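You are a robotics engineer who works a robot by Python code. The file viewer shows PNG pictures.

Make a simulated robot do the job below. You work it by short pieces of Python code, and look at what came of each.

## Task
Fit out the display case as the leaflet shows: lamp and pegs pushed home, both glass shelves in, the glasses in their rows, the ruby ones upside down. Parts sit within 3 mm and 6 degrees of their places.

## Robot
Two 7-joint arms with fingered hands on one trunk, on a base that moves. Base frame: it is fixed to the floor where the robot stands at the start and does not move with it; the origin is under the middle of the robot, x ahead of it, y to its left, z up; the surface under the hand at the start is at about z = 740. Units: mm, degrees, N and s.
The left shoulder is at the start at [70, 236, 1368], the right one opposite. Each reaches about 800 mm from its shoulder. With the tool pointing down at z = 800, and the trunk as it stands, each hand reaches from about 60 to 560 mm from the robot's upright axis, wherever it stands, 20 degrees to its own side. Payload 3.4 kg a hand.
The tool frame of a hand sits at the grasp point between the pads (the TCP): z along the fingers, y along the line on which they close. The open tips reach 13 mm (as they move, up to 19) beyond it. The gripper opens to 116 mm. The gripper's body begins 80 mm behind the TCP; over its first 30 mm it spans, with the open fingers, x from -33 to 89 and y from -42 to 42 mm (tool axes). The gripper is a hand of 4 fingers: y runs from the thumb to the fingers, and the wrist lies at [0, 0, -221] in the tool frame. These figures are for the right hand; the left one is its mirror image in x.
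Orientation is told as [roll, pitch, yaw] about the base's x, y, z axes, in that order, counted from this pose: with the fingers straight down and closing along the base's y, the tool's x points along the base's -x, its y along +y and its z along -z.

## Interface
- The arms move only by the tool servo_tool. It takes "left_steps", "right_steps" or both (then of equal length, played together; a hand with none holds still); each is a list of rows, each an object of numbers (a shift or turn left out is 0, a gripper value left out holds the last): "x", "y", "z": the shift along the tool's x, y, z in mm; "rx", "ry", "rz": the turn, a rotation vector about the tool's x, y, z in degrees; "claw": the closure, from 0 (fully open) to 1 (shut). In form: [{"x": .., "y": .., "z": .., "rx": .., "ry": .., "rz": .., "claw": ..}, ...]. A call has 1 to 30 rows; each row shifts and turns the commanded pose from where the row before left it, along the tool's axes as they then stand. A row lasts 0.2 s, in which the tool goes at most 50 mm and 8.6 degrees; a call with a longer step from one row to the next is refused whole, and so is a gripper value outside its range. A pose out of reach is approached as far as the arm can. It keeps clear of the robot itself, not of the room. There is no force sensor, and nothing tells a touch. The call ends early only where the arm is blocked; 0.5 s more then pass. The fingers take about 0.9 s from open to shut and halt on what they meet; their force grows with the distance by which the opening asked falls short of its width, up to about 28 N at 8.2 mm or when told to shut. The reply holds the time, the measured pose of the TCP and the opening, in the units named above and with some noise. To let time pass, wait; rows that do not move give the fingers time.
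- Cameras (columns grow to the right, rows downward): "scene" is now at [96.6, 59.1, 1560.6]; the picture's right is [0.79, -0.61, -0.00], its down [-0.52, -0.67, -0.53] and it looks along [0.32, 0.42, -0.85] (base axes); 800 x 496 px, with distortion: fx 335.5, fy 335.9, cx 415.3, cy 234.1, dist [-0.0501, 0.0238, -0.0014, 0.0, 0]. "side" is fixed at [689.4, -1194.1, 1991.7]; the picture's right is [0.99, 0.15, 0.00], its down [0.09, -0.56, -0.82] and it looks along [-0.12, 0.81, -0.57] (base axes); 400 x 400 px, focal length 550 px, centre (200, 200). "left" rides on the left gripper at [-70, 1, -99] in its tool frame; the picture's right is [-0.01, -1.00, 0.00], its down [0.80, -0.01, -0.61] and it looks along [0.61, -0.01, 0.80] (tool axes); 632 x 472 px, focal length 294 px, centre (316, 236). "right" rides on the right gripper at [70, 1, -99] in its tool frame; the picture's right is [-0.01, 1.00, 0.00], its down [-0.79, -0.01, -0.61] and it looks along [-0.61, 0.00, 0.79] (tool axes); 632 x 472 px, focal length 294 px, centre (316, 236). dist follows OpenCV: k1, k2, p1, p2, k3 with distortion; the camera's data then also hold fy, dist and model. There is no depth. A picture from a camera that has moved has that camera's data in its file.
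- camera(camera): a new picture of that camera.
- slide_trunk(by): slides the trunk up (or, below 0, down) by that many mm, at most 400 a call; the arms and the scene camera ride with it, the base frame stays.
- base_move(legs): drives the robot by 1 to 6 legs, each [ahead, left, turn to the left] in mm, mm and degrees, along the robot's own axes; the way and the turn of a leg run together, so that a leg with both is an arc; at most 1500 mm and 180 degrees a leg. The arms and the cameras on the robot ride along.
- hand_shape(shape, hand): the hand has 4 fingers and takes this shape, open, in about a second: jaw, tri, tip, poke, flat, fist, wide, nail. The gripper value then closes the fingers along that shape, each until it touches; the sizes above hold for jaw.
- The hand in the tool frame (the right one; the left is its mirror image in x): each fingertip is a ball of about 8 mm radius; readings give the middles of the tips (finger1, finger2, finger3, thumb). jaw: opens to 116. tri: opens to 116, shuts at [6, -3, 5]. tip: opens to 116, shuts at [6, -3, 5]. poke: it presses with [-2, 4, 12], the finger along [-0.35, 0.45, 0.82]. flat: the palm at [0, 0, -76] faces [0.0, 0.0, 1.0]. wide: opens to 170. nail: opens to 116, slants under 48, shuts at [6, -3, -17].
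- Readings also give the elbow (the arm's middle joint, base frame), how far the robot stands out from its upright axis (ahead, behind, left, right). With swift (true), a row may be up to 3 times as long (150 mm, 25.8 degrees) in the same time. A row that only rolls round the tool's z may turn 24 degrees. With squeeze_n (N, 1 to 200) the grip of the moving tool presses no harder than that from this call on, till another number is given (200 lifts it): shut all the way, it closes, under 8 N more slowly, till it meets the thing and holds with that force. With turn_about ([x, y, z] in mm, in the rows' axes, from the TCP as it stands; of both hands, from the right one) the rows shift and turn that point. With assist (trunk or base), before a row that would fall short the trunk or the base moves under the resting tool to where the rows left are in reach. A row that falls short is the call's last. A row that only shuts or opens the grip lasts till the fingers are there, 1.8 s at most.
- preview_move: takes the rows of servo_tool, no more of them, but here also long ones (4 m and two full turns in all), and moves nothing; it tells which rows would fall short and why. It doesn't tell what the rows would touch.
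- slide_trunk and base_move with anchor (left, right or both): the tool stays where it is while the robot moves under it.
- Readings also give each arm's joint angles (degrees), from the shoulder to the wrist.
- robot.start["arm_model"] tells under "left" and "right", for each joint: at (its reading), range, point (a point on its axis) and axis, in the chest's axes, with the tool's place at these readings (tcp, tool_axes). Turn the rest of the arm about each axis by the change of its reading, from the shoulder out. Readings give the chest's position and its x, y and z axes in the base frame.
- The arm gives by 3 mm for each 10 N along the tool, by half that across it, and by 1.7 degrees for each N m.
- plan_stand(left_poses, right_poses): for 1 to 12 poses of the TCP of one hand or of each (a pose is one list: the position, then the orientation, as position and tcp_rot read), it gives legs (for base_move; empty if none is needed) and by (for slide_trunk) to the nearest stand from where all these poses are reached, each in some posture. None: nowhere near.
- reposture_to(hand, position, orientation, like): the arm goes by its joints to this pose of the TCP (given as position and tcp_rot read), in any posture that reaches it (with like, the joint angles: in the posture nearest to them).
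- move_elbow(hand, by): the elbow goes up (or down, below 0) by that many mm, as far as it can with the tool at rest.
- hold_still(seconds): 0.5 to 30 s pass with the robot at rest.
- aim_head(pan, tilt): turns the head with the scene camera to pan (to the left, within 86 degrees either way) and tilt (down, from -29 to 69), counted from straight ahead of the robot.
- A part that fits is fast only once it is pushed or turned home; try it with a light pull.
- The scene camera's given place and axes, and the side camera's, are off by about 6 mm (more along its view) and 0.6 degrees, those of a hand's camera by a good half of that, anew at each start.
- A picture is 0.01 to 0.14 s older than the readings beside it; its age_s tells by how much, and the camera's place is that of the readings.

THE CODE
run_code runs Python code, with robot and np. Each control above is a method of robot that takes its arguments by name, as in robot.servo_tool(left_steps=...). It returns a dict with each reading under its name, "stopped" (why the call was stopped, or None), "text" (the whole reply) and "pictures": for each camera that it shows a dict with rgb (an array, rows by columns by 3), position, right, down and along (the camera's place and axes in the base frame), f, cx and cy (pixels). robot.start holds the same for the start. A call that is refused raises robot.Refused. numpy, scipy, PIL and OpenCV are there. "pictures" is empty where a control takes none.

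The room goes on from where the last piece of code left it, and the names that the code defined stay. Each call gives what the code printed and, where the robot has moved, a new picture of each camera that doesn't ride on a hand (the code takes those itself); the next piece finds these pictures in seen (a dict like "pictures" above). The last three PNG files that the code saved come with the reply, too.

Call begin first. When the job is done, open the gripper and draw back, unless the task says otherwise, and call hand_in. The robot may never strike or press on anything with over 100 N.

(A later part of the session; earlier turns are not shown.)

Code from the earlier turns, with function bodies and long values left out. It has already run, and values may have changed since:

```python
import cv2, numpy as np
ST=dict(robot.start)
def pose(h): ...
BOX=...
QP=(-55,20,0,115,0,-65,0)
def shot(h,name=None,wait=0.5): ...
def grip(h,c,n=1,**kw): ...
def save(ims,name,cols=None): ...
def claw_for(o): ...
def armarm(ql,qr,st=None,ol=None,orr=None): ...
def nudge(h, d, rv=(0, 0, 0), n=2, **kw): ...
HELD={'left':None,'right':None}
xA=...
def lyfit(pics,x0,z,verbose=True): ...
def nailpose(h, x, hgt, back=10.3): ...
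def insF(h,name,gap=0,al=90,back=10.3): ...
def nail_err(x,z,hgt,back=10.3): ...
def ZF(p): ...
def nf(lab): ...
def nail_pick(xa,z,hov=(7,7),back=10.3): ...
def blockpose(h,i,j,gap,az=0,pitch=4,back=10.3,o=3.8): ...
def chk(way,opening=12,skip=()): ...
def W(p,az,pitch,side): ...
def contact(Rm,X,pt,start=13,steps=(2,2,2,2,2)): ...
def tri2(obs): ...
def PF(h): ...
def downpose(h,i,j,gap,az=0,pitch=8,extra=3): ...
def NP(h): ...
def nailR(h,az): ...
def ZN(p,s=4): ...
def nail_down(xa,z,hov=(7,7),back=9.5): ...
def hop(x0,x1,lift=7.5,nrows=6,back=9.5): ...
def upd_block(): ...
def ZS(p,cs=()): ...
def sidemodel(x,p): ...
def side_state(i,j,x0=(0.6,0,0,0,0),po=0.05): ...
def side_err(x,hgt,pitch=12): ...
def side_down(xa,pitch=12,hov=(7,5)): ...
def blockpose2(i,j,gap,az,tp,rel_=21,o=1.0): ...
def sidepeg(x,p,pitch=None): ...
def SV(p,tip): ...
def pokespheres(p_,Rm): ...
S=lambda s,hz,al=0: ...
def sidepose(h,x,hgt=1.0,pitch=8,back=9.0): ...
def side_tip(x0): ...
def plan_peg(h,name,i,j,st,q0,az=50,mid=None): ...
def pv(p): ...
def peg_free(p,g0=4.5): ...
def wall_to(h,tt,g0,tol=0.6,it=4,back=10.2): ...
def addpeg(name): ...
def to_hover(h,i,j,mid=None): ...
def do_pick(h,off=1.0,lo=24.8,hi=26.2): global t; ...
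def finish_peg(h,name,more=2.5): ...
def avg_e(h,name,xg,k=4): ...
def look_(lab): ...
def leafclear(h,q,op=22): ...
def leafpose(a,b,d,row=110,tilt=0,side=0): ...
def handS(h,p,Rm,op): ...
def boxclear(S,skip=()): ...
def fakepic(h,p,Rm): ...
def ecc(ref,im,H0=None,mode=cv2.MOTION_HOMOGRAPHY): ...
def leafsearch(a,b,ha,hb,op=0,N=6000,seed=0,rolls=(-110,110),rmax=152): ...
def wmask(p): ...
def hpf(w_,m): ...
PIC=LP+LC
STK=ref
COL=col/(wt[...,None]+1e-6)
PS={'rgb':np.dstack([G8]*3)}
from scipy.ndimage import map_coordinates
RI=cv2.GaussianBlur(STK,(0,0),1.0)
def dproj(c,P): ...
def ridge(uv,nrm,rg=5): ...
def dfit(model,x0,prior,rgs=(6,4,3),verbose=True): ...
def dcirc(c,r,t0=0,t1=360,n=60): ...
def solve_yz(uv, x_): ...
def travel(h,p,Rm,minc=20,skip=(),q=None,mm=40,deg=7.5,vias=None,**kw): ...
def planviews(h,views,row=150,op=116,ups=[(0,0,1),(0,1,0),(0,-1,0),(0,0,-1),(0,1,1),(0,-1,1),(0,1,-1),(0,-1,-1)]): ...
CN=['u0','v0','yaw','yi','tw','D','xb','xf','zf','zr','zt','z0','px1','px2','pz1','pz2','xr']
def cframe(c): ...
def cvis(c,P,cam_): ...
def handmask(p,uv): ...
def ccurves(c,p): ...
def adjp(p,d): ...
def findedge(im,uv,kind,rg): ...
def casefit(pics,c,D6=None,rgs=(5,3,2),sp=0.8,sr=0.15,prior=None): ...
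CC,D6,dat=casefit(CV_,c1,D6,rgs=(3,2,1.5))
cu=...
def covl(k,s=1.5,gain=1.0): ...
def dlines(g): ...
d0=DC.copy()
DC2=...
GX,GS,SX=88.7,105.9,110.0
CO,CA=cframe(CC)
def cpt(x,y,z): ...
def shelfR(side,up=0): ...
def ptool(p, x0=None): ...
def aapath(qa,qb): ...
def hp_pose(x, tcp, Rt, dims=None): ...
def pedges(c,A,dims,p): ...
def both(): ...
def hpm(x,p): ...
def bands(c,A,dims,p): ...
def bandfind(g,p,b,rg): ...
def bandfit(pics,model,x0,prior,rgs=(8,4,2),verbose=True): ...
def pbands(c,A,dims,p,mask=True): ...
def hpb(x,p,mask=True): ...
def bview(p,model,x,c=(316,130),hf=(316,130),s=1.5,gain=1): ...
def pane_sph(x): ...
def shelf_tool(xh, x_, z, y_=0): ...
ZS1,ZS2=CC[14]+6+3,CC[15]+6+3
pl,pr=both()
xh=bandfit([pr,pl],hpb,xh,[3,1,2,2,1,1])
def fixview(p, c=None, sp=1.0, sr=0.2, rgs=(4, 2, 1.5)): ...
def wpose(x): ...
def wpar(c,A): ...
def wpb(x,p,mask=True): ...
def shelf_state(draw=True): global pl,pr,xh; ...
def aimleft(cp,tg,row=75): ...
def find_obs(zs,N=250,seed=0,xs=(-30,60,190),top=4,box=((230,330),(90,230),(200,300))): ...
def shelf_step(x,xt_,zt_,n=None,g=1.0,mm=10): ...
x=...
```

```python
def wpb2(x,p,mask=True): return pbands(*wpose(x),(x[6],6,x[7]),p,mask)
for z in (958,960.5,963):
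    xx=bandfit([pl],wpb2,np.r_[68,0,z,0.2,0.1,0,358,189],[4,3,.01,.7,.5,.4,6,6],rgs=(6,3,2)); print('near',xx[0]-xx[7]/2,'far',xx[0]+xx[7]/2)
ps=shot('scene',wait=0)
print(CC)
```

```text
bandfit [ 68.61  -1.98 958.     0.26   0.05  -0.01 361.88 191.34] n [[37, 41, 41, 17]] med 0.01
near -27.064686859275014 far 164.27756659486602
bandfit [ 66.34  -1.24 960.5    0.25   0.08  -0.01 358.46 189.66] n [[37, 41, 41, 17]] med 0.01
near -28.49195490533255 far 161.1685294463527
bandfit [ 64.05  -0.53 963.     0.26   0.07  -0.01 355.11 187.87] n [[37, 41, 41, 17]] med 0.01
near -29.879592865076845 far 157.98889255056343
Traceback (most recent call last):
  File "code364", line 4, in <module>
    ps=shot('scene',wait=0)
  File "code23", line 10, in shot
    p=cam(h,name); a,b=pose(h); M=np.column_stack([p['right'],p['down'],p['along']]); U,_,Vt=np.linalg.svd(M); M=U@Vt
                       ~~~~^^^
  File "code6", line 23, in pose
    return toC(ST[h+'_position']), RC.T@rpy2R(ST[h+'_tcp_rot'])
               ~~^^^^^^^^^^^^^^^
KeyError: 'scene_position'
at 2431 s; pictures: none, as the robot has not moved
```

```python
PD=(358.5,6,189.7)
def shelf_state(draw=True,zfix=None):
    global xh,pl,pr
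    pl,pr=both(); pl=fixview(pl); pr['tcpR']=(pr['tcp'],pr['R'])
    xh=bandfit([pr],hpb,xh,[.01,1,2,2,1,.5],rgs=(4,2),verbose=False); x0=wpar(*hp_pose(xh,pr['tcp'],pr['R']))
    x=bandfit([pl],wpb,np.r_[x0,PD[0]],[2,3,1,.7,.5,.4,.3],rgs=(6,3,2),verbose=False)
    hw=CC[3]-x[6]/2; sw=np.radians(x[3])*PD[2]/2
    print('hand',x0,'\nseen',x,'gaps L near/far %.1f %.1f R %.1f %.1f'%(hw-x[1]+sw,hw-x[1]-sw,hw+x[1]-sw,hw+x[1]+sw),'fix',pl['fix'],'xh',xh)
    if draw: save([bview(pl,wpb,x,(316,130),(316,130),2.5)],'a.png')
    return x
x=shelf_state()
shelf_step(x,100,ZS1+10); x=shelf_state()
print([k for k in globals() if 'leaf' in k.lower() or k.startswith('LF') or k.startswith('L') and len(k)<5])
```

```text
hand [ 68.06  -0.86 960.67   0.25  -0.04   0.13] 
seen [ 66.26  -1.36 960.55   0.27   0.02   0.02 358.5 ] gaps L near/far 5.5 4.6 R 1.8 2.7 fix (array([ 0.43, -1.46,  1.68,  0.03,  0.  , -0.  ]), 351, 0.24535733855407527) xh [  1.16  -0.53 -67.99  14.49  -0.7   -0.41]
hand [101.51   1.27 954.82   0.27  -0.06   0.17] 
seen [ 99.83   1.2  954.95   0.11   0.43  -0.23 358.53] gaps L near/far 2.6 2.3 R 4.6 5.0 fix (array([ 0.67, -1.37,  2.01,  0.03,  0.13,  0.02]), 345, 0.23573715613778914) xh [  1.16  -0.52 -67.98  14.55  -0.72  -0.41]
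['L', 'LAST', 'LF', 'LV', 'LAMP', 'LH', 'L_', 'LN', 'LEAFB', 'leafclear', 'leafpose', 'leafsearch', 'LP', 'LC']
at 2434 s; pictures: scene, side, a.png
```

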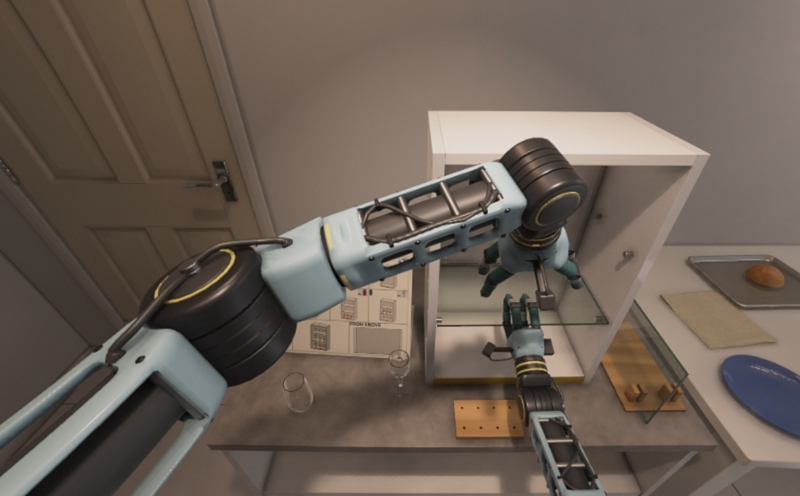

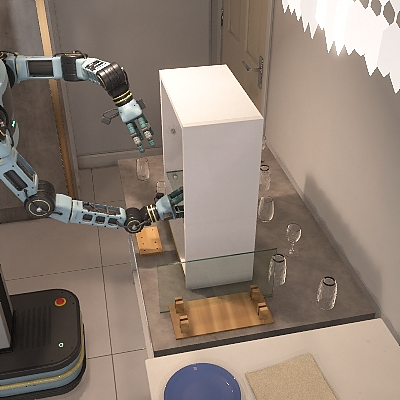

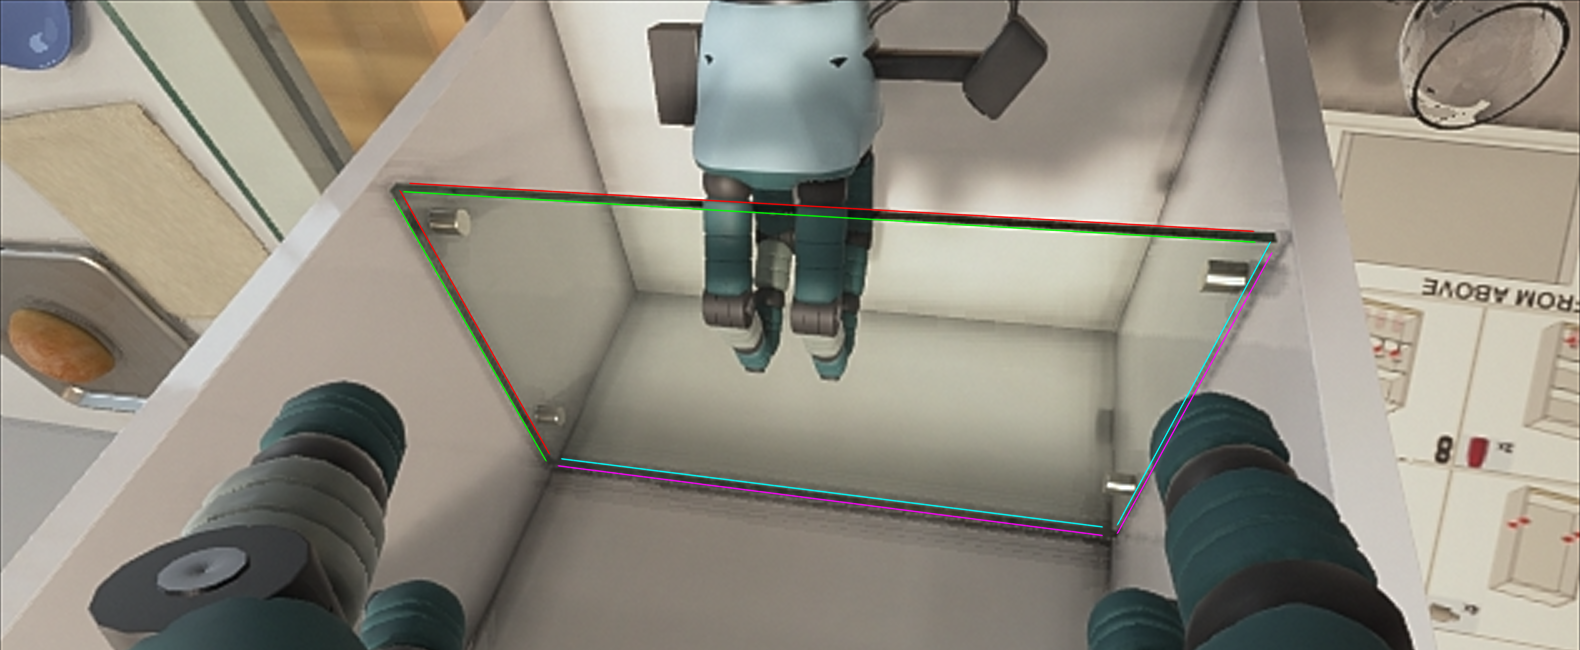

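```python
def desc(v):
    if isinstance(v,dict): return 'dict '+str(list(v.keys())[:12])
    if isinstance(v,(list,tuple)): return 'list %d '%len(v)+ (desc(v[0]) if len(v) else '')
    if isinstance(v,np.ndarray): return 'arr '+str(v.shape)+(str(v) if v.size<13 else '')
    return str(v)[:80]
for k in ['L','LF','LV','LH','L_','LN','LP','LC','LEAFB']: print(k,desc(globals()[k]))
import os
print(sorted([f for f in os.listdir('.') if f.endswith('.png')])[:200])
ks=list(globals().keys()); i=ks.index('leafsearch'); print(ks[i-10:i+90])
```

```text
L dict ['position', 'right', 'down', 'along', 'f', 'cx', 'cy', 'age_s', 'rgb']
LF list 2 dict ['position', 'right', 'down', 'along', 'f', 'cx', 'cy', 'age_s', 'rgb']
LV dict ['a', 'b']
LH list 5 list 3 dict ['position', 'right', 'down', 'along', 'f', 'cx', 'cy', 'age_s', 'rgb', 'raw', 'tcp_read', 'R_read']
L_ list 16 dict ['position', 'right', 'down', 'along', 'f', 'cx', 'cy', 'age_s', 'rgb', 'tcp', 'R', 'h']
LN arr (3,)[-0.86  0.06  0.5 ]
LP list 3 dict ['position', 'right', 'down', 'along', 'f', 'cx', 'cy', 'age_s', 'rgb', 'raw', 'tcp_read', 'R_read']
LC list 24 dict ['position', 'right', 'down', 'along', 'f', 'cx', 'cy', 'age_s', 'rgb', 'raw', 'tcp_read', 'R_read']
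LEAFB list 5 leaf0
['a.png', 'b.png', 'c.png', 'd.png', 'e.png', 'h0.png', 'h1.png', 'h2.png', 'left.png', 'right.png', 'xz.png', 'yz.png']
['MIDR', 'z1', 'L_', 'LN', 'LEAFB', 'leafclear', 'leafpose', 'handS', 'boxclear', 'fakepic', 'leafsearch', 'res_', 'qm', 'qh', 'LP', 'side', 'ecc', 'w_', 'A_', 'b_', 'u_', 'v_', 'Pm', 'CAND', 'args', 'LC', 'O2', 'Wd', 'Hd', 'wmask', 'hpf', 'PIC', 'Ws', 'Ms', 'Gs', 'Hs', 'it', 'acc', 'wt', 'col', 'ccs', 'dy', 'dx', 'fl', 'sz', 'STK', 'COL', 'G8', 'PS', 'RI', 'Wo', 'Dp', 'Hh_', 'P3', 'Aff', 'dproj', 'ridge', 'PN', 'g0', 'dlines', 'dfit', 'DC', 'DG', 'l', 'dcirc', 'solve_yz', 'RES', 'rad', 'kind', 'y_', 'z_', 'rng_', 'hw', 'ys', 'e', 'ss', 'CV_', 'plan', 'travel', 'planviews', 'CN', 'cframe', 'cvis', 'handmask', 'ccurves', 'adjp', 'findedge', 'casefit', 'CC', 'D6', 'dat', 'c1', 'defaultdict', 'o_', 'cu', 'covl', 'd0', 'DC2', 'GX', 'GS']
at 2434 s; pictures: none, as the robot has not moved
```

```python
for k in ['PN','g0','DG','DC','DC2','RES','STK','COL','G8','PS','RI','Wo','Dp','Hh_','P3','Aff']:
    v=globals()[k]; print(k,desc(v) if not isinstance(v,dict) or len(str(v))>900 else v)
```

```text
PN list 10 tw
g0 arr (10,)[ 18.   18.  212.   29.5   4.   12.  202.  179.  210.  389.5]
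DG arr (10,)[ 17.07  17.25 216.54  30.59   0.66  12.   207.8  178.99 211.79 391.52]
DC arr (10,)[  0.49  -0.34  -1.26  -0.13  -0.01  -1.31 345.15 952.27   0.71  -0.07]
DC2 arr (10,)[  0.51  -0.36  -1.26  -0.13  -0.01  -1.31 344.95 952.17   0.85  -0.18]
RES {('amber', 0): array([106.22, 481.77,  22.16]), ('amber', 1): array([  0.49, 481.83,  21.97]), ('amber', 2): array([-105.01,  481.71,   21.59]), ('wine', 0): array([105.78, 322.07,  22.11]), ('wine', 1): array([  0.28, 321.97,  21.79]), ('wine', 2): array([-105.16,  321.92,   21.78]), ('ruby', 0): array([105.73, 128.72,  17.62]), ('ruby', 1): array([ -0.25, 128.54,  17.54]), ('ruby', 2): array([-105.14,  128.41,   17.72]), ('foot', 0): array([104.81, 211.66,  25.22]), ('foot', 1): array([ -0.84, 211.74,  25.56]), ('foot', 2): array([-106.3 ,  212.11,   26.35])}
STK arr (1056, 792)
COL arr (1056, 792, 3)
G8 arr (1056, 792)
PS dict ['rgb']
RI arr (1056, 792)
Wo 400.0
Dp 228.0
Hh_ 587.0
P3 arr (7, 3)
Aff arr (4, 2)[[  0.49  -0.34]
 [ -1.26  -0.13]
 [ -0.01  -1.31]
 [345.31 950.25]]
at 2434 s; pictures: none, as the robot has not moved
```

```python
from PIL import Image
Image.fromarray(np.clip(COL,0,255).astype(np.uint8)).resize((1584,2112),Image.BICUBIC).crop((150,100,1500,2050)).save('a.png')
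ks=list(globals().keys()); i=ks.index('DC2'); print(ks[i-3:i+40]); print(SX,GX,GS,CC,CN)
print(desc(PS['rgb']), PIC.keys() if isinstance(PIC,dict) else desc(PIC))
```

```text
['cu', 'covl', 'd0', 'DC2', 'GX', 'GS', 'SX', 'CO', 'CA', 'cpt', 'DEP', 'shelfR', 'qL', 'R1', 'w0', 'q_', 'P_', 'ptool', 'xt', 'mm_', 'x_', 'stI', 'QW', 'OB', 'aapath', 'hp_pose', 'pedges', 'both', 'pl0', 'pr0', 'poseL', 'hpm', 'xh', 'bands', 'bandfind', 'bandfit', 'pbands', 'hpb', 'bview', 'pane_sph', 'shelf_tool', 'ZS1', 'ZS2']
110.0 88.7 105.9 [ 443.82   94.29    0.33  182.9    18.01  219.53  208.42    1.23  770.41 1309.65 1326.66  739.24   35.05  170.25  937.4  1117.88   -1.75] ['u0', 'v0', 'yaw', 'yi', 'tw', 'D', 'xb', 'xf', 'zf', 'zr', 'zt', 'z0', 'px1', 'px2', 'pz1', 'pz2', 'xr']
arr (1056, 792, 3) list 27 dict ['position', 'right', 'down', 'along', 'f', 'cx', 'cy', 'age_s', 'rgb', 'raw', 'tcp_read', 'R_read']
at 2434 s; pictures: a.png
```

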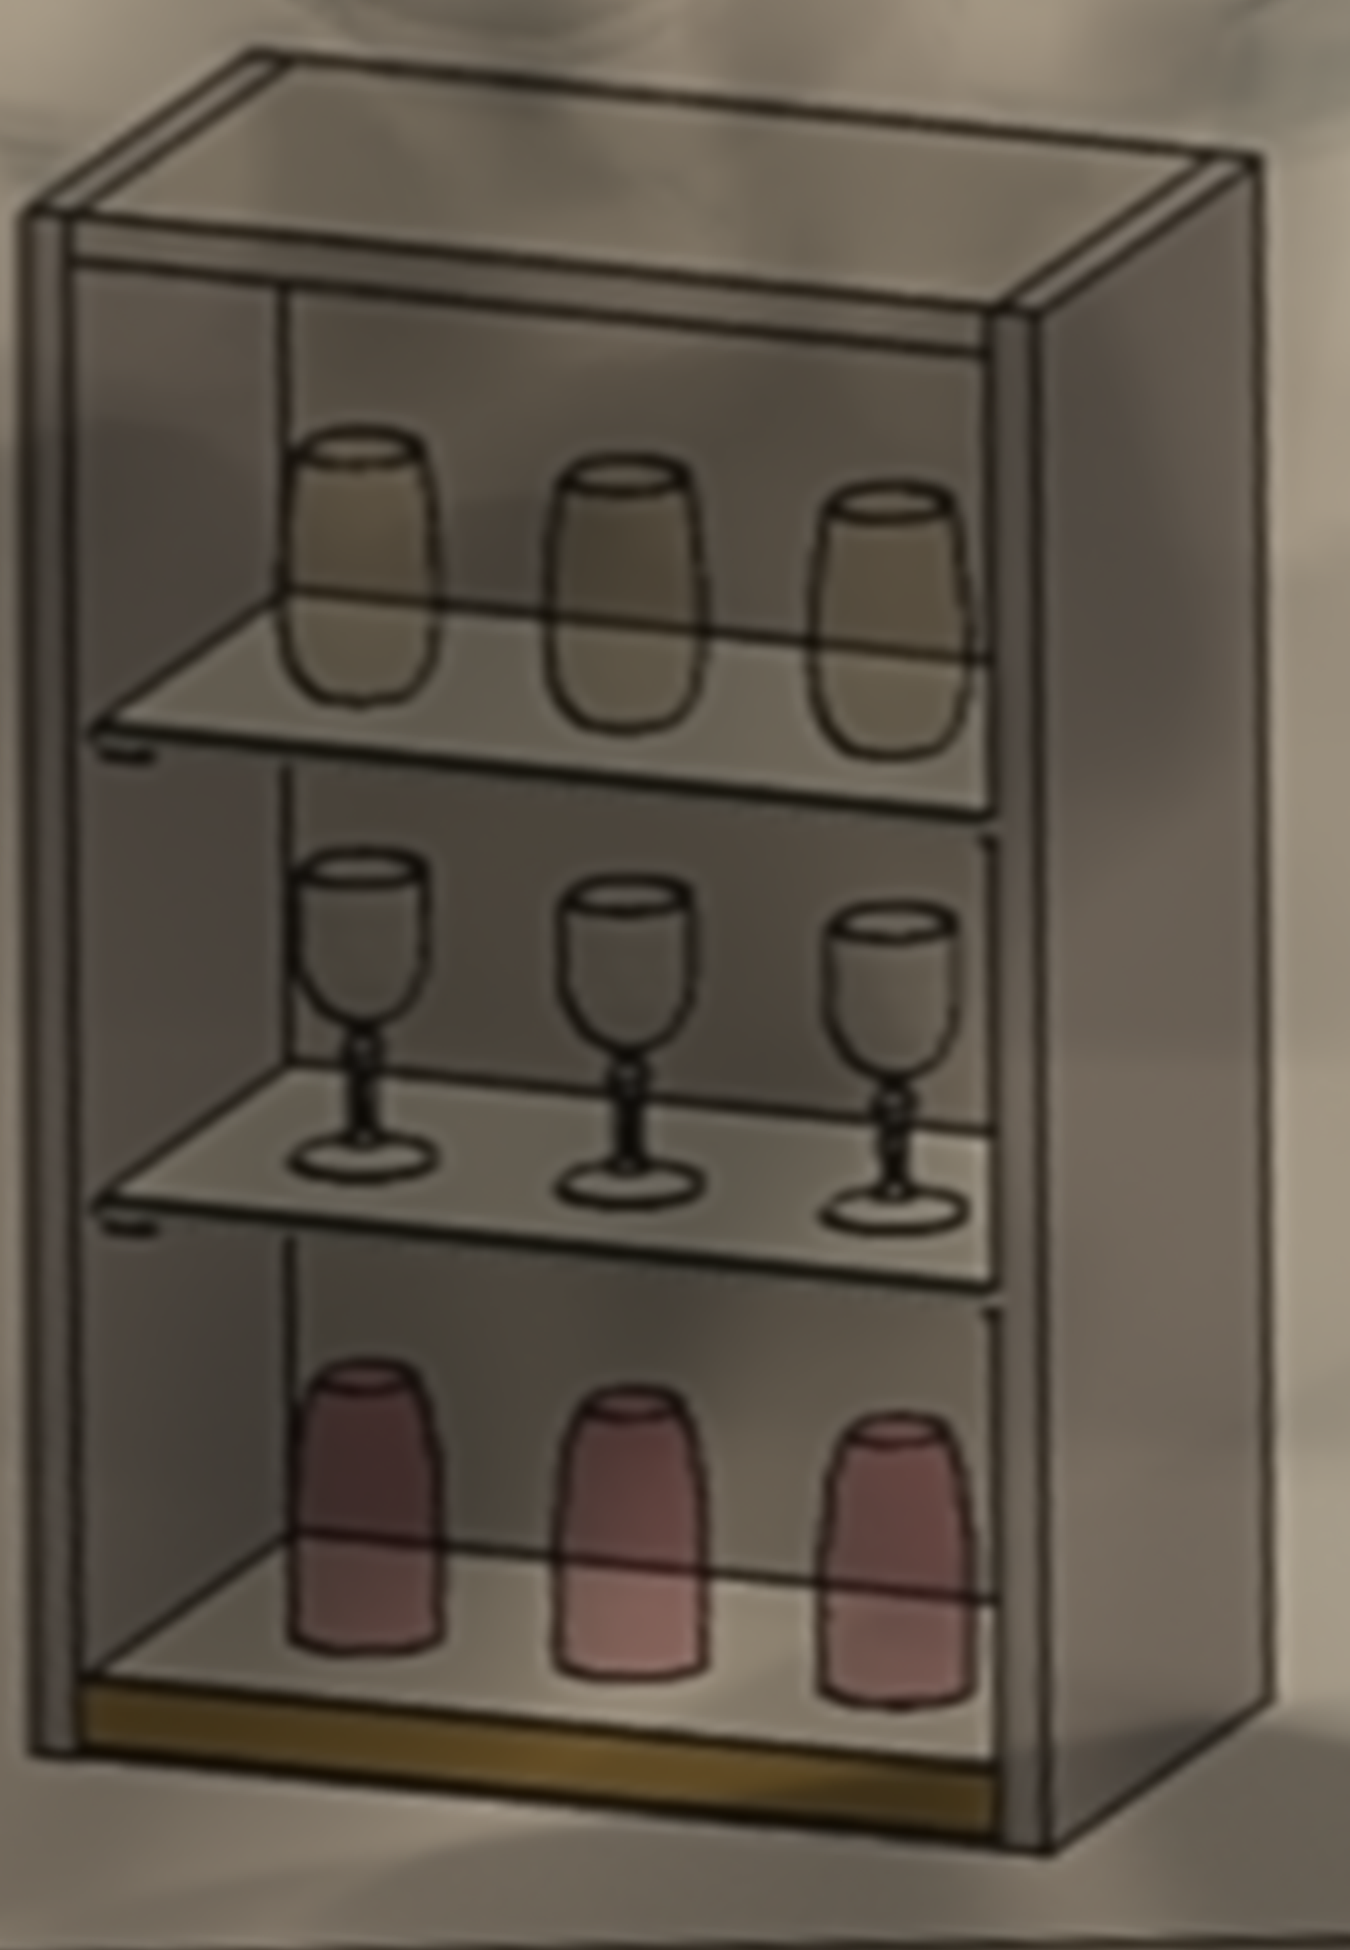

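```python
print(desc(d0),desc(cu))
def dl2(g):
    tw,tr,xb,zf,xf,sx0,sx1,sy,z1,z2,D,Hc,dz=g; yi=182.9; yo=yi+tw; L=[]
    def S(a,b,n=20,t0=0.08,t1=0.92): L.append(np.array(a,float)+np.linspace(t0,t1,n)[:,None]*(np.array(b,float)-a))
    for y in(yo,-yo): S((0,y,0),(0,y,Hc),15); S((0,y,Hc),(D,y,Hc),25)
    for y in(yi,-yi): S((0,y,40),(0,y,Hc-30),15); S((0,y,Hc),(D,y,Hc),25)
    S((0,yi,Hc),(0,-yi,Hc),40); S((0,yi,Hc-tr),(0,-yi,Hc-tr),40); S((D,yi,Hc),(D,-yi,Hc),40); S((D,-yo,0),(D,-yo,Hc),15); S((0,-yo,0),(D,-yo,0),25)
    S((xb,yi,zf),(xb,-100,zf),40); S((xb,yi,zf),(xb,yi,140),5); S((xb,yi,460),(xb,yi,505),4); S((xf,yi,zf),(xb,yi,zf),25); S((xf,yi,zf),(xf,-yi,zf),40)
    for z in(z1,z2): S((sx0,sy,z),(sx1,sy,z),20,0.15,0.85); S((sx1,sy,z),(sx1,-100,z),40); S((sx0,sy,z-dz),(sx0,-sy,z-dz),40)
    return L
G0=np.array([18,17,208.4,31,1,12,202,179.25,210.2,390.7,212,587.4,3])
for name,pri in (('xb fixed',[2,2,.01,2,2,20,20,.01,3,3,20,.01,.001]),('z fixed',[2,2,.01,2,2,20,20,3,.01,.01,20,.01,.001])):
    xx=dfit(lambda x:[dproj(x[:10],l) for l in dl2(x[10:])],np.r_[DC2,G0],np.r_[[.1]*6,20,20,2,2,pri])
    print(name,np.round(xx[:10],4)); print(dict(zip('tw,tr,xb,zf,xf,sx0,sx1,sy,z1,z2,D,Hc,dz'.split(','),np.round(xx[10:],1).tolist())))
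```

```text
arr (10,)[  0.51  -0.36  -1.26  -0.13  -0.01  -1.31 345.15 952.27   0.71  -0.07] arr (20, 3)
n 628 med 0.14 per line [-0.1, -0.3, -0.3, -0.9, 1.4, -0.0, 0.9, 0.1, 0.2, 0.0, 0.1, 0.4, 0.0, 0.1, 0.3, 1.1, -0.1, 0.0, -0.1, -0.0, 0.0, 0.1, 0.0, -0.1]
xb fixed [  0.51  -0.36  -1.26  -0.13  -0.01  -1.31 344.96 952.47   0.75   0.02]
{'tw': 17.5, 'tr': 17.4, 'xb': 208.4, 'zf': 30.8, 'xf': 0.1, 'sx0': 15.0, 'sx1': 200.0, 'sy': 179.3, 'z1': 212.1, 'z2': 391.8, 'D': 219.6, 'Hc': 587.4, 'dz': 3.0}
n 628 med 0.22 per line [-0.2, -0.2, -0.0, -1.0, 1.2, -0.0, 1.2, 0.1, 0.3, 0.0, 0.2, 0.7, -0.3, 0.1, 0.5, 1.2, -0.2, 0.0, 0.1, 0.2, 0.3, -0.1, -0.2, -0.3]
z fixed [  0.51  -0.36  -1.26  -0.13  -0.01  -1.31 345.15 950.7    0.54  -0.25]
{'tw': 17.4, 'tr': 17.4, 'xb': 208.4, 'zf': 29.4, 'xf': 1.2, 'sx0': 17.4, 'sx1': 201.6, 'sy': 179.9, 'z1': 210.2, 'z2': 390.7, 'D': 219.0, 'Hc': 587.4, 'dz': 3.0}
at 2434 s; pictures: none, as the robot has not moved
```

```python
shelf_step(x,107.5,ZS1+4,mm=4); x=shelf_state(False)
shelf_step(x,107.5,ZS1+0.5,mm=2); x=shelf_state(False)
nudge('right',[0,0,-2],n=2); x=shelf_state(False)
nudge('right',[0,0,-2],n=2); x=shelf_state()
```

```text
hand [109.68  -0.51 950.59  -0.07  -0.    -0.05] 
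seen [107.77  -1.19 950.75  -0.24  -0.06  -0.13 358.51] gaps L near/far 4.4 5.2 R 2.8 2.1 fix (array([ 0.56, -1.31,  1.86,  0.03,  0.07, -0.02]), 349, 0.23123660055358464) xh [  1.16  -0.78 -68.05  14.9   -0.89  -0.37]
hand [109.16  -0.14 947.42  -0.05  -0.1    0.1 ] 
seen [107.64  -0.73 947.37  -0.21   0.23  -0.12 358.5 ] gaps L near/far 4.0 4.7 R 3.3 2.6 fix (array([ 0.37, -1.39,  1.78,  0.03,  0.04,  0.  ]), 352, 0.2369951510322901) xh [  1.16  -0.57 -68.28  14.81  -0.73  -0.35]
hand [107.88  -0.15 947.02   0.    -0.15   0.09] 
seen [106.96  -0.66 947.19  -0.27   0.26  -0.22 358.51] gaps L near/far 3.9 4.7 R 3.4 2.5 fix (array([ 0.66, -0.88,  1.86,  0.06,  0.02,  0.01]), 352, 0.24833828329940394) xh [  1.16  -0.44 -68.35  14.94  -0.76  -0.34]
hand [107.81  -0.17 947.06   0.02  -0.22   0.11] 
seen [106.76  -0.5  947.39  -0.25   0.29  -0.15 358.52] gaps L near/far 3.7 4.6 R 3.6 2.7 fix (array([ 0.7 , -1.04,  2.01,  0.07,  0.04,  0.02]), 350, 0.2512637561516441) xh [  1.16  -0.3  -68.41  14.96  -0.73  -0.32]
at 2440 s; pictures: scene, side, a.png
```

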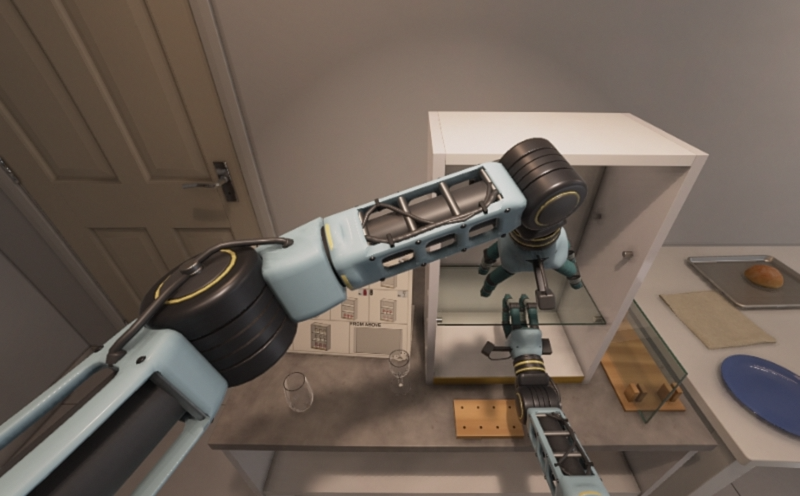

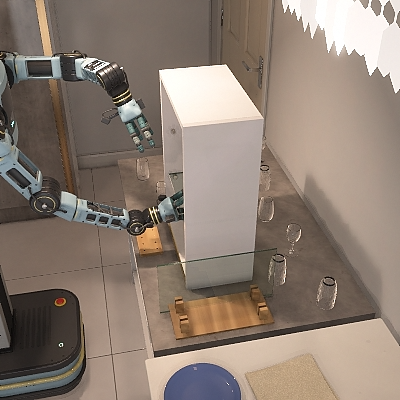

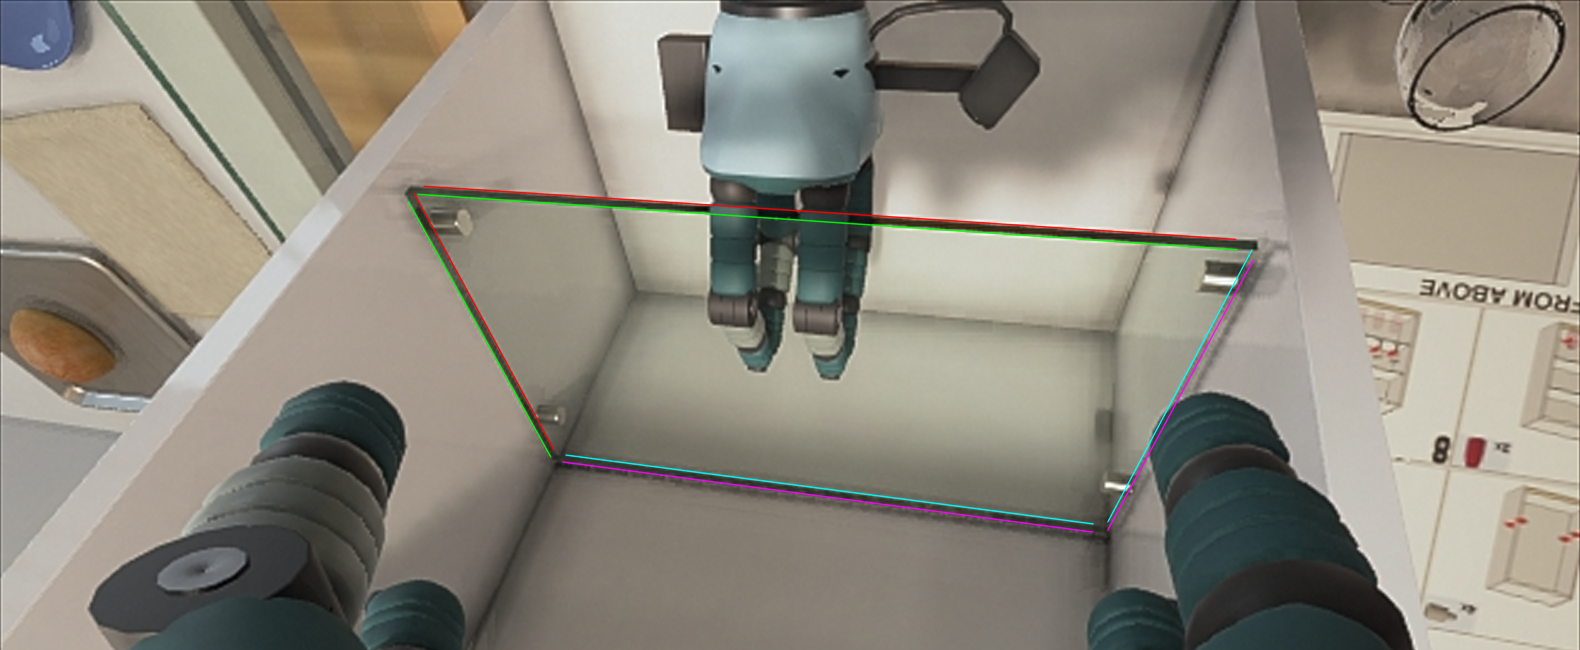

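```python
import matplotlib
```

```text
Traceback (most recent call last):
  File "code371", line 1, in <module>
    import matplotlib
ModuleNotFoundError: No module named 'matplotlib'
at 2440 s; pictures: none, as the robot has not moved
```

```python
xx=dfit(lambda x:[dproj(x[:10],l) for l in dl2(x[10:])],np.r_[DC2,G0],np.r_[[.1]*6,20,20,2,2,[2,2,.01,2,2,20,20,.01,3,3,20,.01,.001]]); DC3=xx[:10]; print(np.array2string(DC3,precision=4))
def prof(a,b,zs):
    P=np.array(a,float)+np.linspace(0,1,80)[:,None]*(np.array(b,float)-a)
    return np.array([np.median(map_coordinates(np.log(np.maximum(STK,1e-3)) if STK.min()>0 else STK,dproj(DC3,P+[0,0,z]).T[::-1],order=1)) for z in zs])
print(STK.min(),STK.max(),RI.min(),RI.max())
zs=np.arange(-14,10.1,0.5)
Gm=COL.mean(2)
def prof(a,b,zs,G=Gm):
    P=np.array(a,float)+np.linspace(0,1,80)[:,None]*(np.array(b,float)-a)
    v=np.array([map_coordinates(G,dproj(DC3,P+[0,0,z]).T[::-1],order=1) for z in zs]); return np.median(v/v[-3:].mean(0),1)
PR={'front1':prof((15,120,212.1),(15,-160,212.1),zs),'front2':prof((15,120,391.8),(15,-160,391.8),zs),'back1':prof((200,90,212.1),(200,-90,212.1),zs),'back2':prof((200,90,391.8),(200,-90,391.8),zs),
 'floorback':prof((208.4,90,30.8),(208.4,-90,30.8),zs),'floorfront':prof((0,120,30.8),(0,-160,30.8),zs),'top':prof((0,120,587.4),(0,-160,587.4),zs),'side1':prof((40,179.25,212.1),(170,179.25,212.1),zs),'side2':prof((40,179.25,391.8),(170,179.25,391.8),zs),'floorside':prof((40,182.9,30.8),(170,182.9,30.8),zs)}
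im=np.full((900,1500,3),255,np.uint8); cols=[(255,0,0),(200,80,0),(0,0,255),(0,120,255),(0,160,0),(0,200,200),(0,0,0),(200,0,200),(120,0,200),(130,130,130)]
for z in range(-14,11,2): X=int(50+(z+14)*58); cv2.line(im,(X,0),(X,860),(220,220,220),1); cv2.putText(im,str(z),(X-10,885),0,0.7,(0,0,0),1)
for i,(k,v) in enumerate(PR.items()):
    cv2.polylines(im,[np.c_[50+(zs+14)*58,860-v*600].astype(np.int32)],False,cols[i],2); cv2.putText(im,k,(1300,500+30*i),0,0.8,cols[i],2)
Image.fromarray(im).save('a.png')
```

```text
n 628 med 0.14 per line [-0.1, -0.3, -0.3, -0.9, 1.4, -0.0, 0.9, 0.1, 0.2, 0.0, 0.1, 0.4, 0.0, 0.1, 0.3, 1.1, -0.1, 0.0, -0.1, -0.0, 0.0, 0.1, 0.0, -0.1]
[  0.5104  -0.3557  -1.2578  -0.1274  -0.0072  -1.3132 344.9638 952.4652   0.7454   0.0216]
-1.2162855 0.6600634 -1.1635423 0.6329053
at 2440 s; pictures: a.png
```

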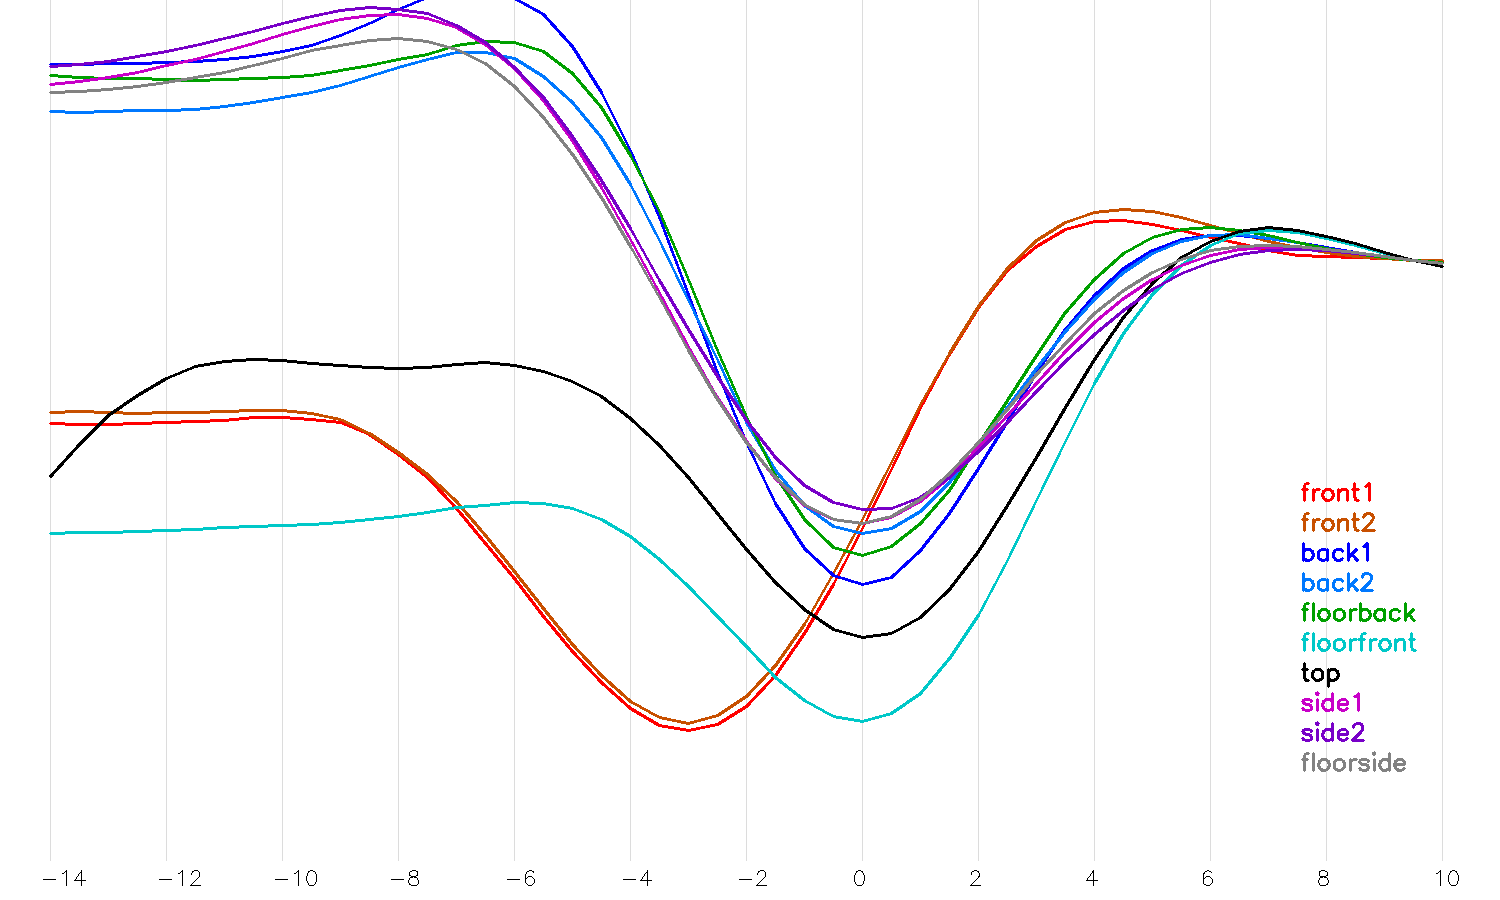

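```python
def dcrop(P,hw=(50,40),s=8,marks=()):
    c=dproj(DC3,P)[0]; M=np.array([[s,0,-(c[0]-hw[0])*s],[0,s,-(c[1]-hw[1])*s]],float)
    im=cv2.warpAffine(np.clip(COL*1.7,0,255).astype(np.uint8),M,(2*hw[0]*s,2*hw[1]*s),flags=cv2.INTER_CUBIC)
    for m,cl in marks:
        for uv in dproj(DC3,m): cv2.circle(im,tuple(np.round(M@np.r_[uv,1]).astype(int).tolist()),2,cl,-1)
    return im
ims=[]
for z in(212.1,391.8):
    ims.append(dcrop((25,165,z-6),(40,30),8,[([(15,179.25,z),(15,179.25,z-6)],(255,0,0)),([(10,179.25,z),(10,179.25,z-6)],(0,255,0)),([(5,179.25,z),(5,179.25,z-6)],(0,128,255))]))
    ims.append(dcrop((10,100,z-6),(40,30),8)); ims.append(dcrop((10,-165,z-6),(40,30),8))
save(ims,'a.png',3)
```

```text
at 2440 s; pictures: a.png
```

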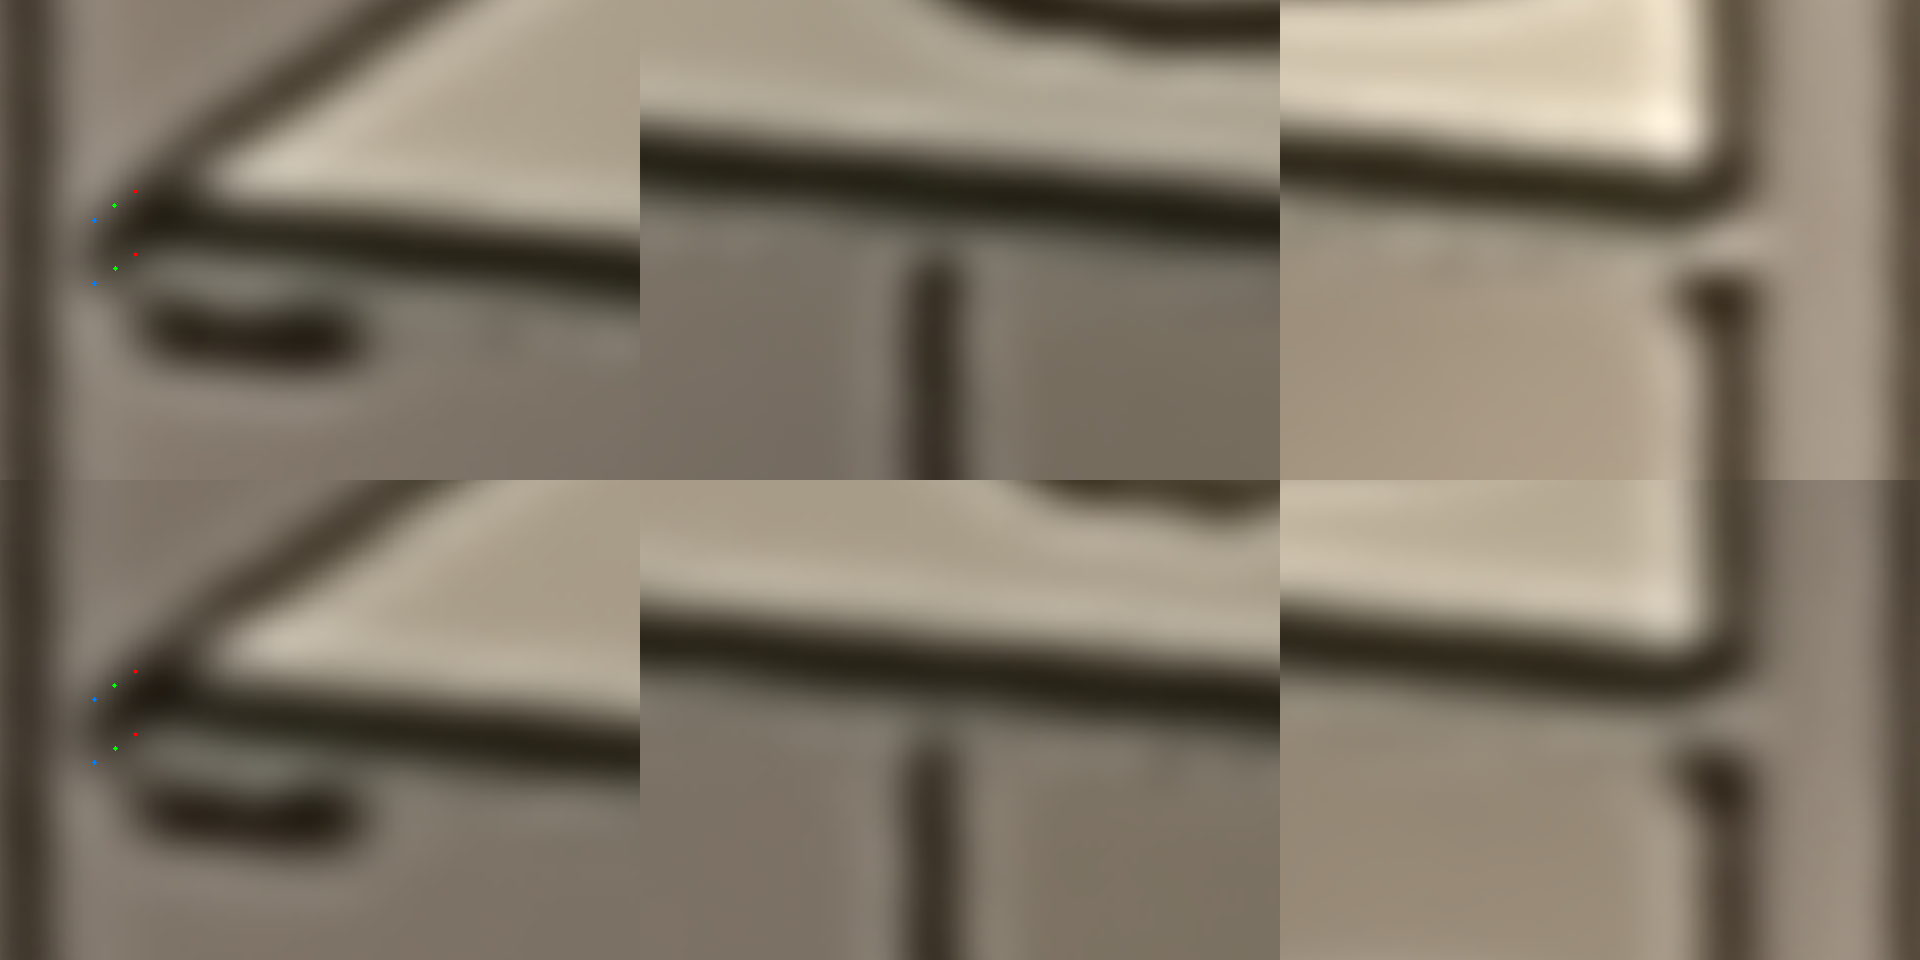

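```python
SX=107.2
nudge('right',[0,0,2],n=2)
grip('right',claw_for(34),4); print(ST['right_opening'] if 'right_opening' in ST else [k for k in ST if 'right' in k])
def shelf_seen(z,draw=True,x0=None):
    global pl
    pl=shot('left'); a,b=pose('right'); pl['other']=handS('right',a,b,34); pl=fixview(pl)
    x=bandfit([pl],wpb,np.r_[x0 if x0 is not None else [SX,0,z,0,0,0],PD[0]],[3,3,.7,.7,.3,.2,.3],rgs=(6,3,2),verbose=False); print('seen',x)
    if draw: save([bview(pl,wpb,x,(316,130),(316,130),2.5)],'a.png')
    return x
x=shelf_seen(947.2)
```

```text
34.2
seen [106.77  -0.76 947.24  -0.22   0.29  -0.07 358.52]
at 2443 s; pictures: scene, side, a.png
```

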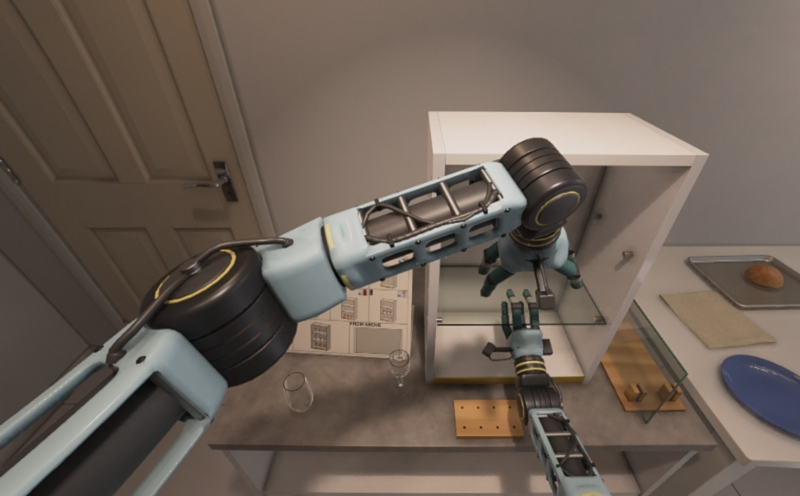

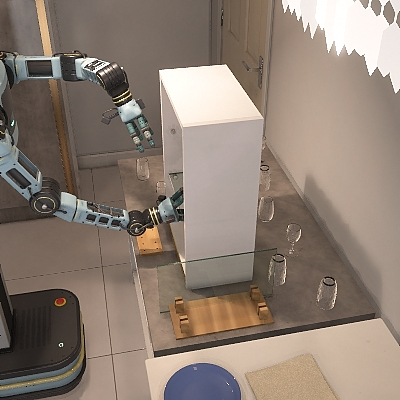

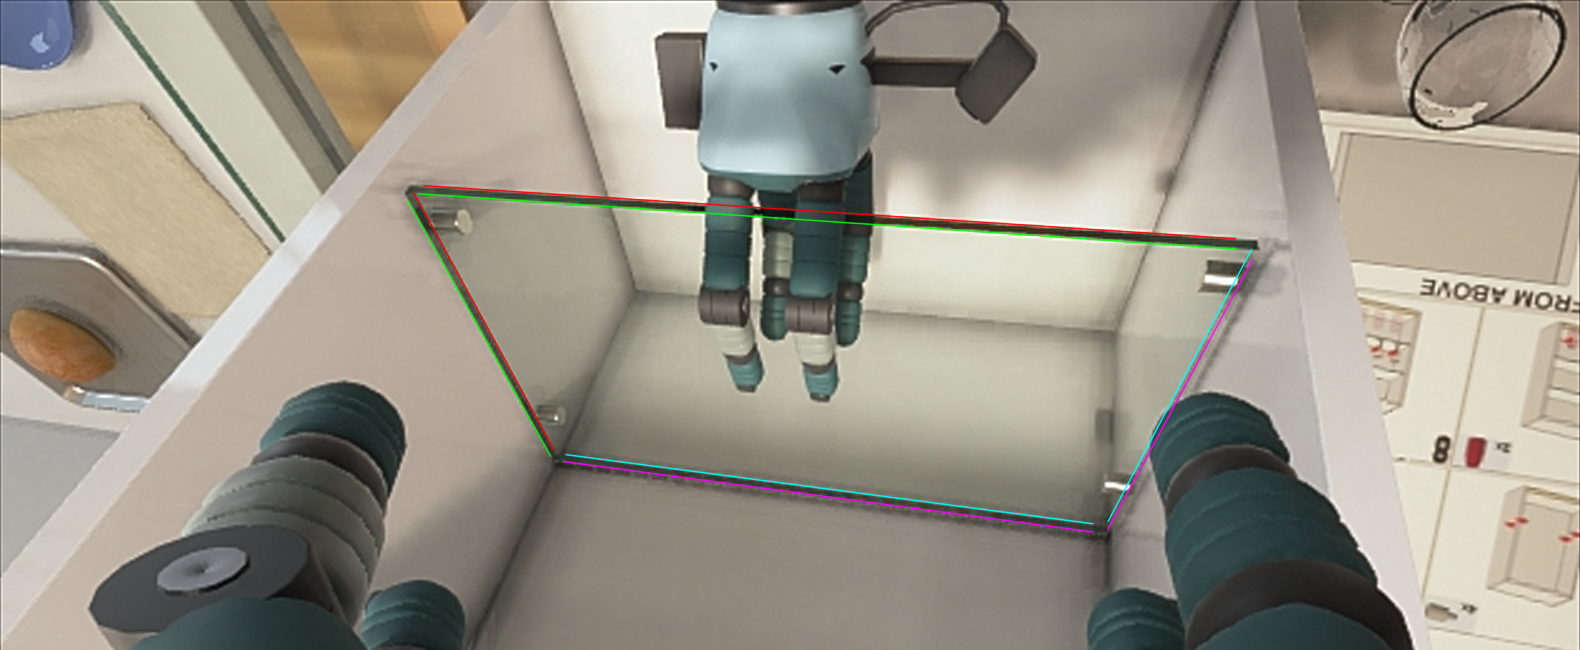

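```python
HELD['right']=None
nudge('right',[-30,0,0],n=4); nudge('right',[-120,0,0],n=8)
x=shelf_seen(947.2); print(pose('right')[0], ST['right_joint angles'])
print(BOX); print(xA,QP)
```

```text
seen [106.67  -0.55 947.23  -0.25   0.31  -0.09 358.52]
[376.08  92.31 944.3 ] [-12.9, -3.3, 1.9, 86.1, -7.3, 32.0, 5.2]
{'case_l': ((441, 277, 735), (665, 296, 1328)), 'case_r': ((442, -107, 735), (665, -87.3, 1328)), 'case_t': ((441, -107, 1309), (665, 296, 1328)), 'case_b': ((650, -107, 735), (665, 296, 1328)), 'case_f': ((442, -107, 735), (665, 296, 770.3)), 'counter': ((305, -326, 0), (1000, 772, 740)), 'table': ((268, -1900, 690), (1005, -358, 760)), 'wall': ((1005, -3000, 0), (1100, 3000, 2500)), 'leaf0': ((520, 340, 740), (562, 765, 793)), 'leaf1': ((552, 340, 793), (594, 765, 846)), 'leaf2': ((584, 340, 846), (626, 765, 899)), 'leaf3': ((616, 340, 899), (658, 765, 952)), 'leaf4': ((648, 340, 952), (690, 765, 1005)), 'tleg': ((285, -440, 0), (360, -365, 700)), 'W1': ((437, 342, 736), (503, 408, 870)), 'T1': ((356, 553, 736), (422, 619, 855)), 'W2': ((879, 599, 736), (945, 665, 870)), 'T2': ((777, 617, 736), (843, 683, 855)), 'R1': ((835, 392, 736), (901, 458, 855)), 'T3': ((777, 177, 736), (843, 243, 855)), 'W3': ((803, -21, 736), (869, 45, 870)), 'R2': ((717, -140, 736), (783, -74, 855)), 'R3': ((827, -283, 740), (887, -223, 836)), 'rack': ((374, -301, 736), (674, -161, 790)), 'cab': ((-1500, 1465, 0), (85, 2300, 2200)), 'paneA': ((342, -196, 748), (705, -184, 940)), 'block': ((317, 86, 740), (398, 231, 753.7)), 'lamp': ((501, 65, 1292), (560, 124, 1310)), 'pegRBL': ((606.6, -86, 932.3), (618.6, -71.3, 944.3)), 'pegRFL': ((np.float64(471.8259070695368), np.float64(-86.74563801340298), np.float64(932.2864364504309)), (np.float64(483.91047529948537), np.float64(-72.04588127342652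), np.float64(944.2864364504309))), 'pegLBL': ((np.float64(605.011608404835), np.float64(264.55199597125613), np.float64(931.7864364504309)), (np.float64(617.0961766347835), np.float64(279.2517527112326), np.float64(943.7864364504309))), 'pegLFL': ((np.float64(469.50000661932035), np.float64(262.69794208369836), np.float64(932.25)), (np.float64(481.5845748492689), np.float64(277.39769882367483), np.float64(944.25))), 'pegLBU': ((np.float64(604.6977692890358), np.float64(263.4757396815925), np.float64(1111.8)), (np.float64(616.7823375189844), np.float64(278.17549642156894), np.float64(1123.8))), 'pegLFU': ((np.float64(469.50000661932035), np.float64(262.69794208369836), np.float64(1111.8)), (np.float64(481.5845748492689), np.float64(277.39769882367483), np.float64(1123.8))), 'pegRBU': ((np.float64(606.5681691113722), np.float64(-85.9704609270263), np.float64(1111.8605448967087)), (np.float64(618.6527373413207), np.float64(-71.27070418704983), np.float64(1123.8605448967087))), 'pegRFU': ((np.float64(471.8259070695368), np.float64(-86.74563801340298), np.float64(1111.8605448967087)), (np.float64(483.91047529948537), np.float64(-72.04588127342652), np.float64(1123.8605448967087)))}
[ 520.86 -190.36  841.89    0.32   -0.61   -0.21] (-55, 20, 0, 115, 0, -65, 0)
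at 2447 s; pictures: scene, side, a.png
```

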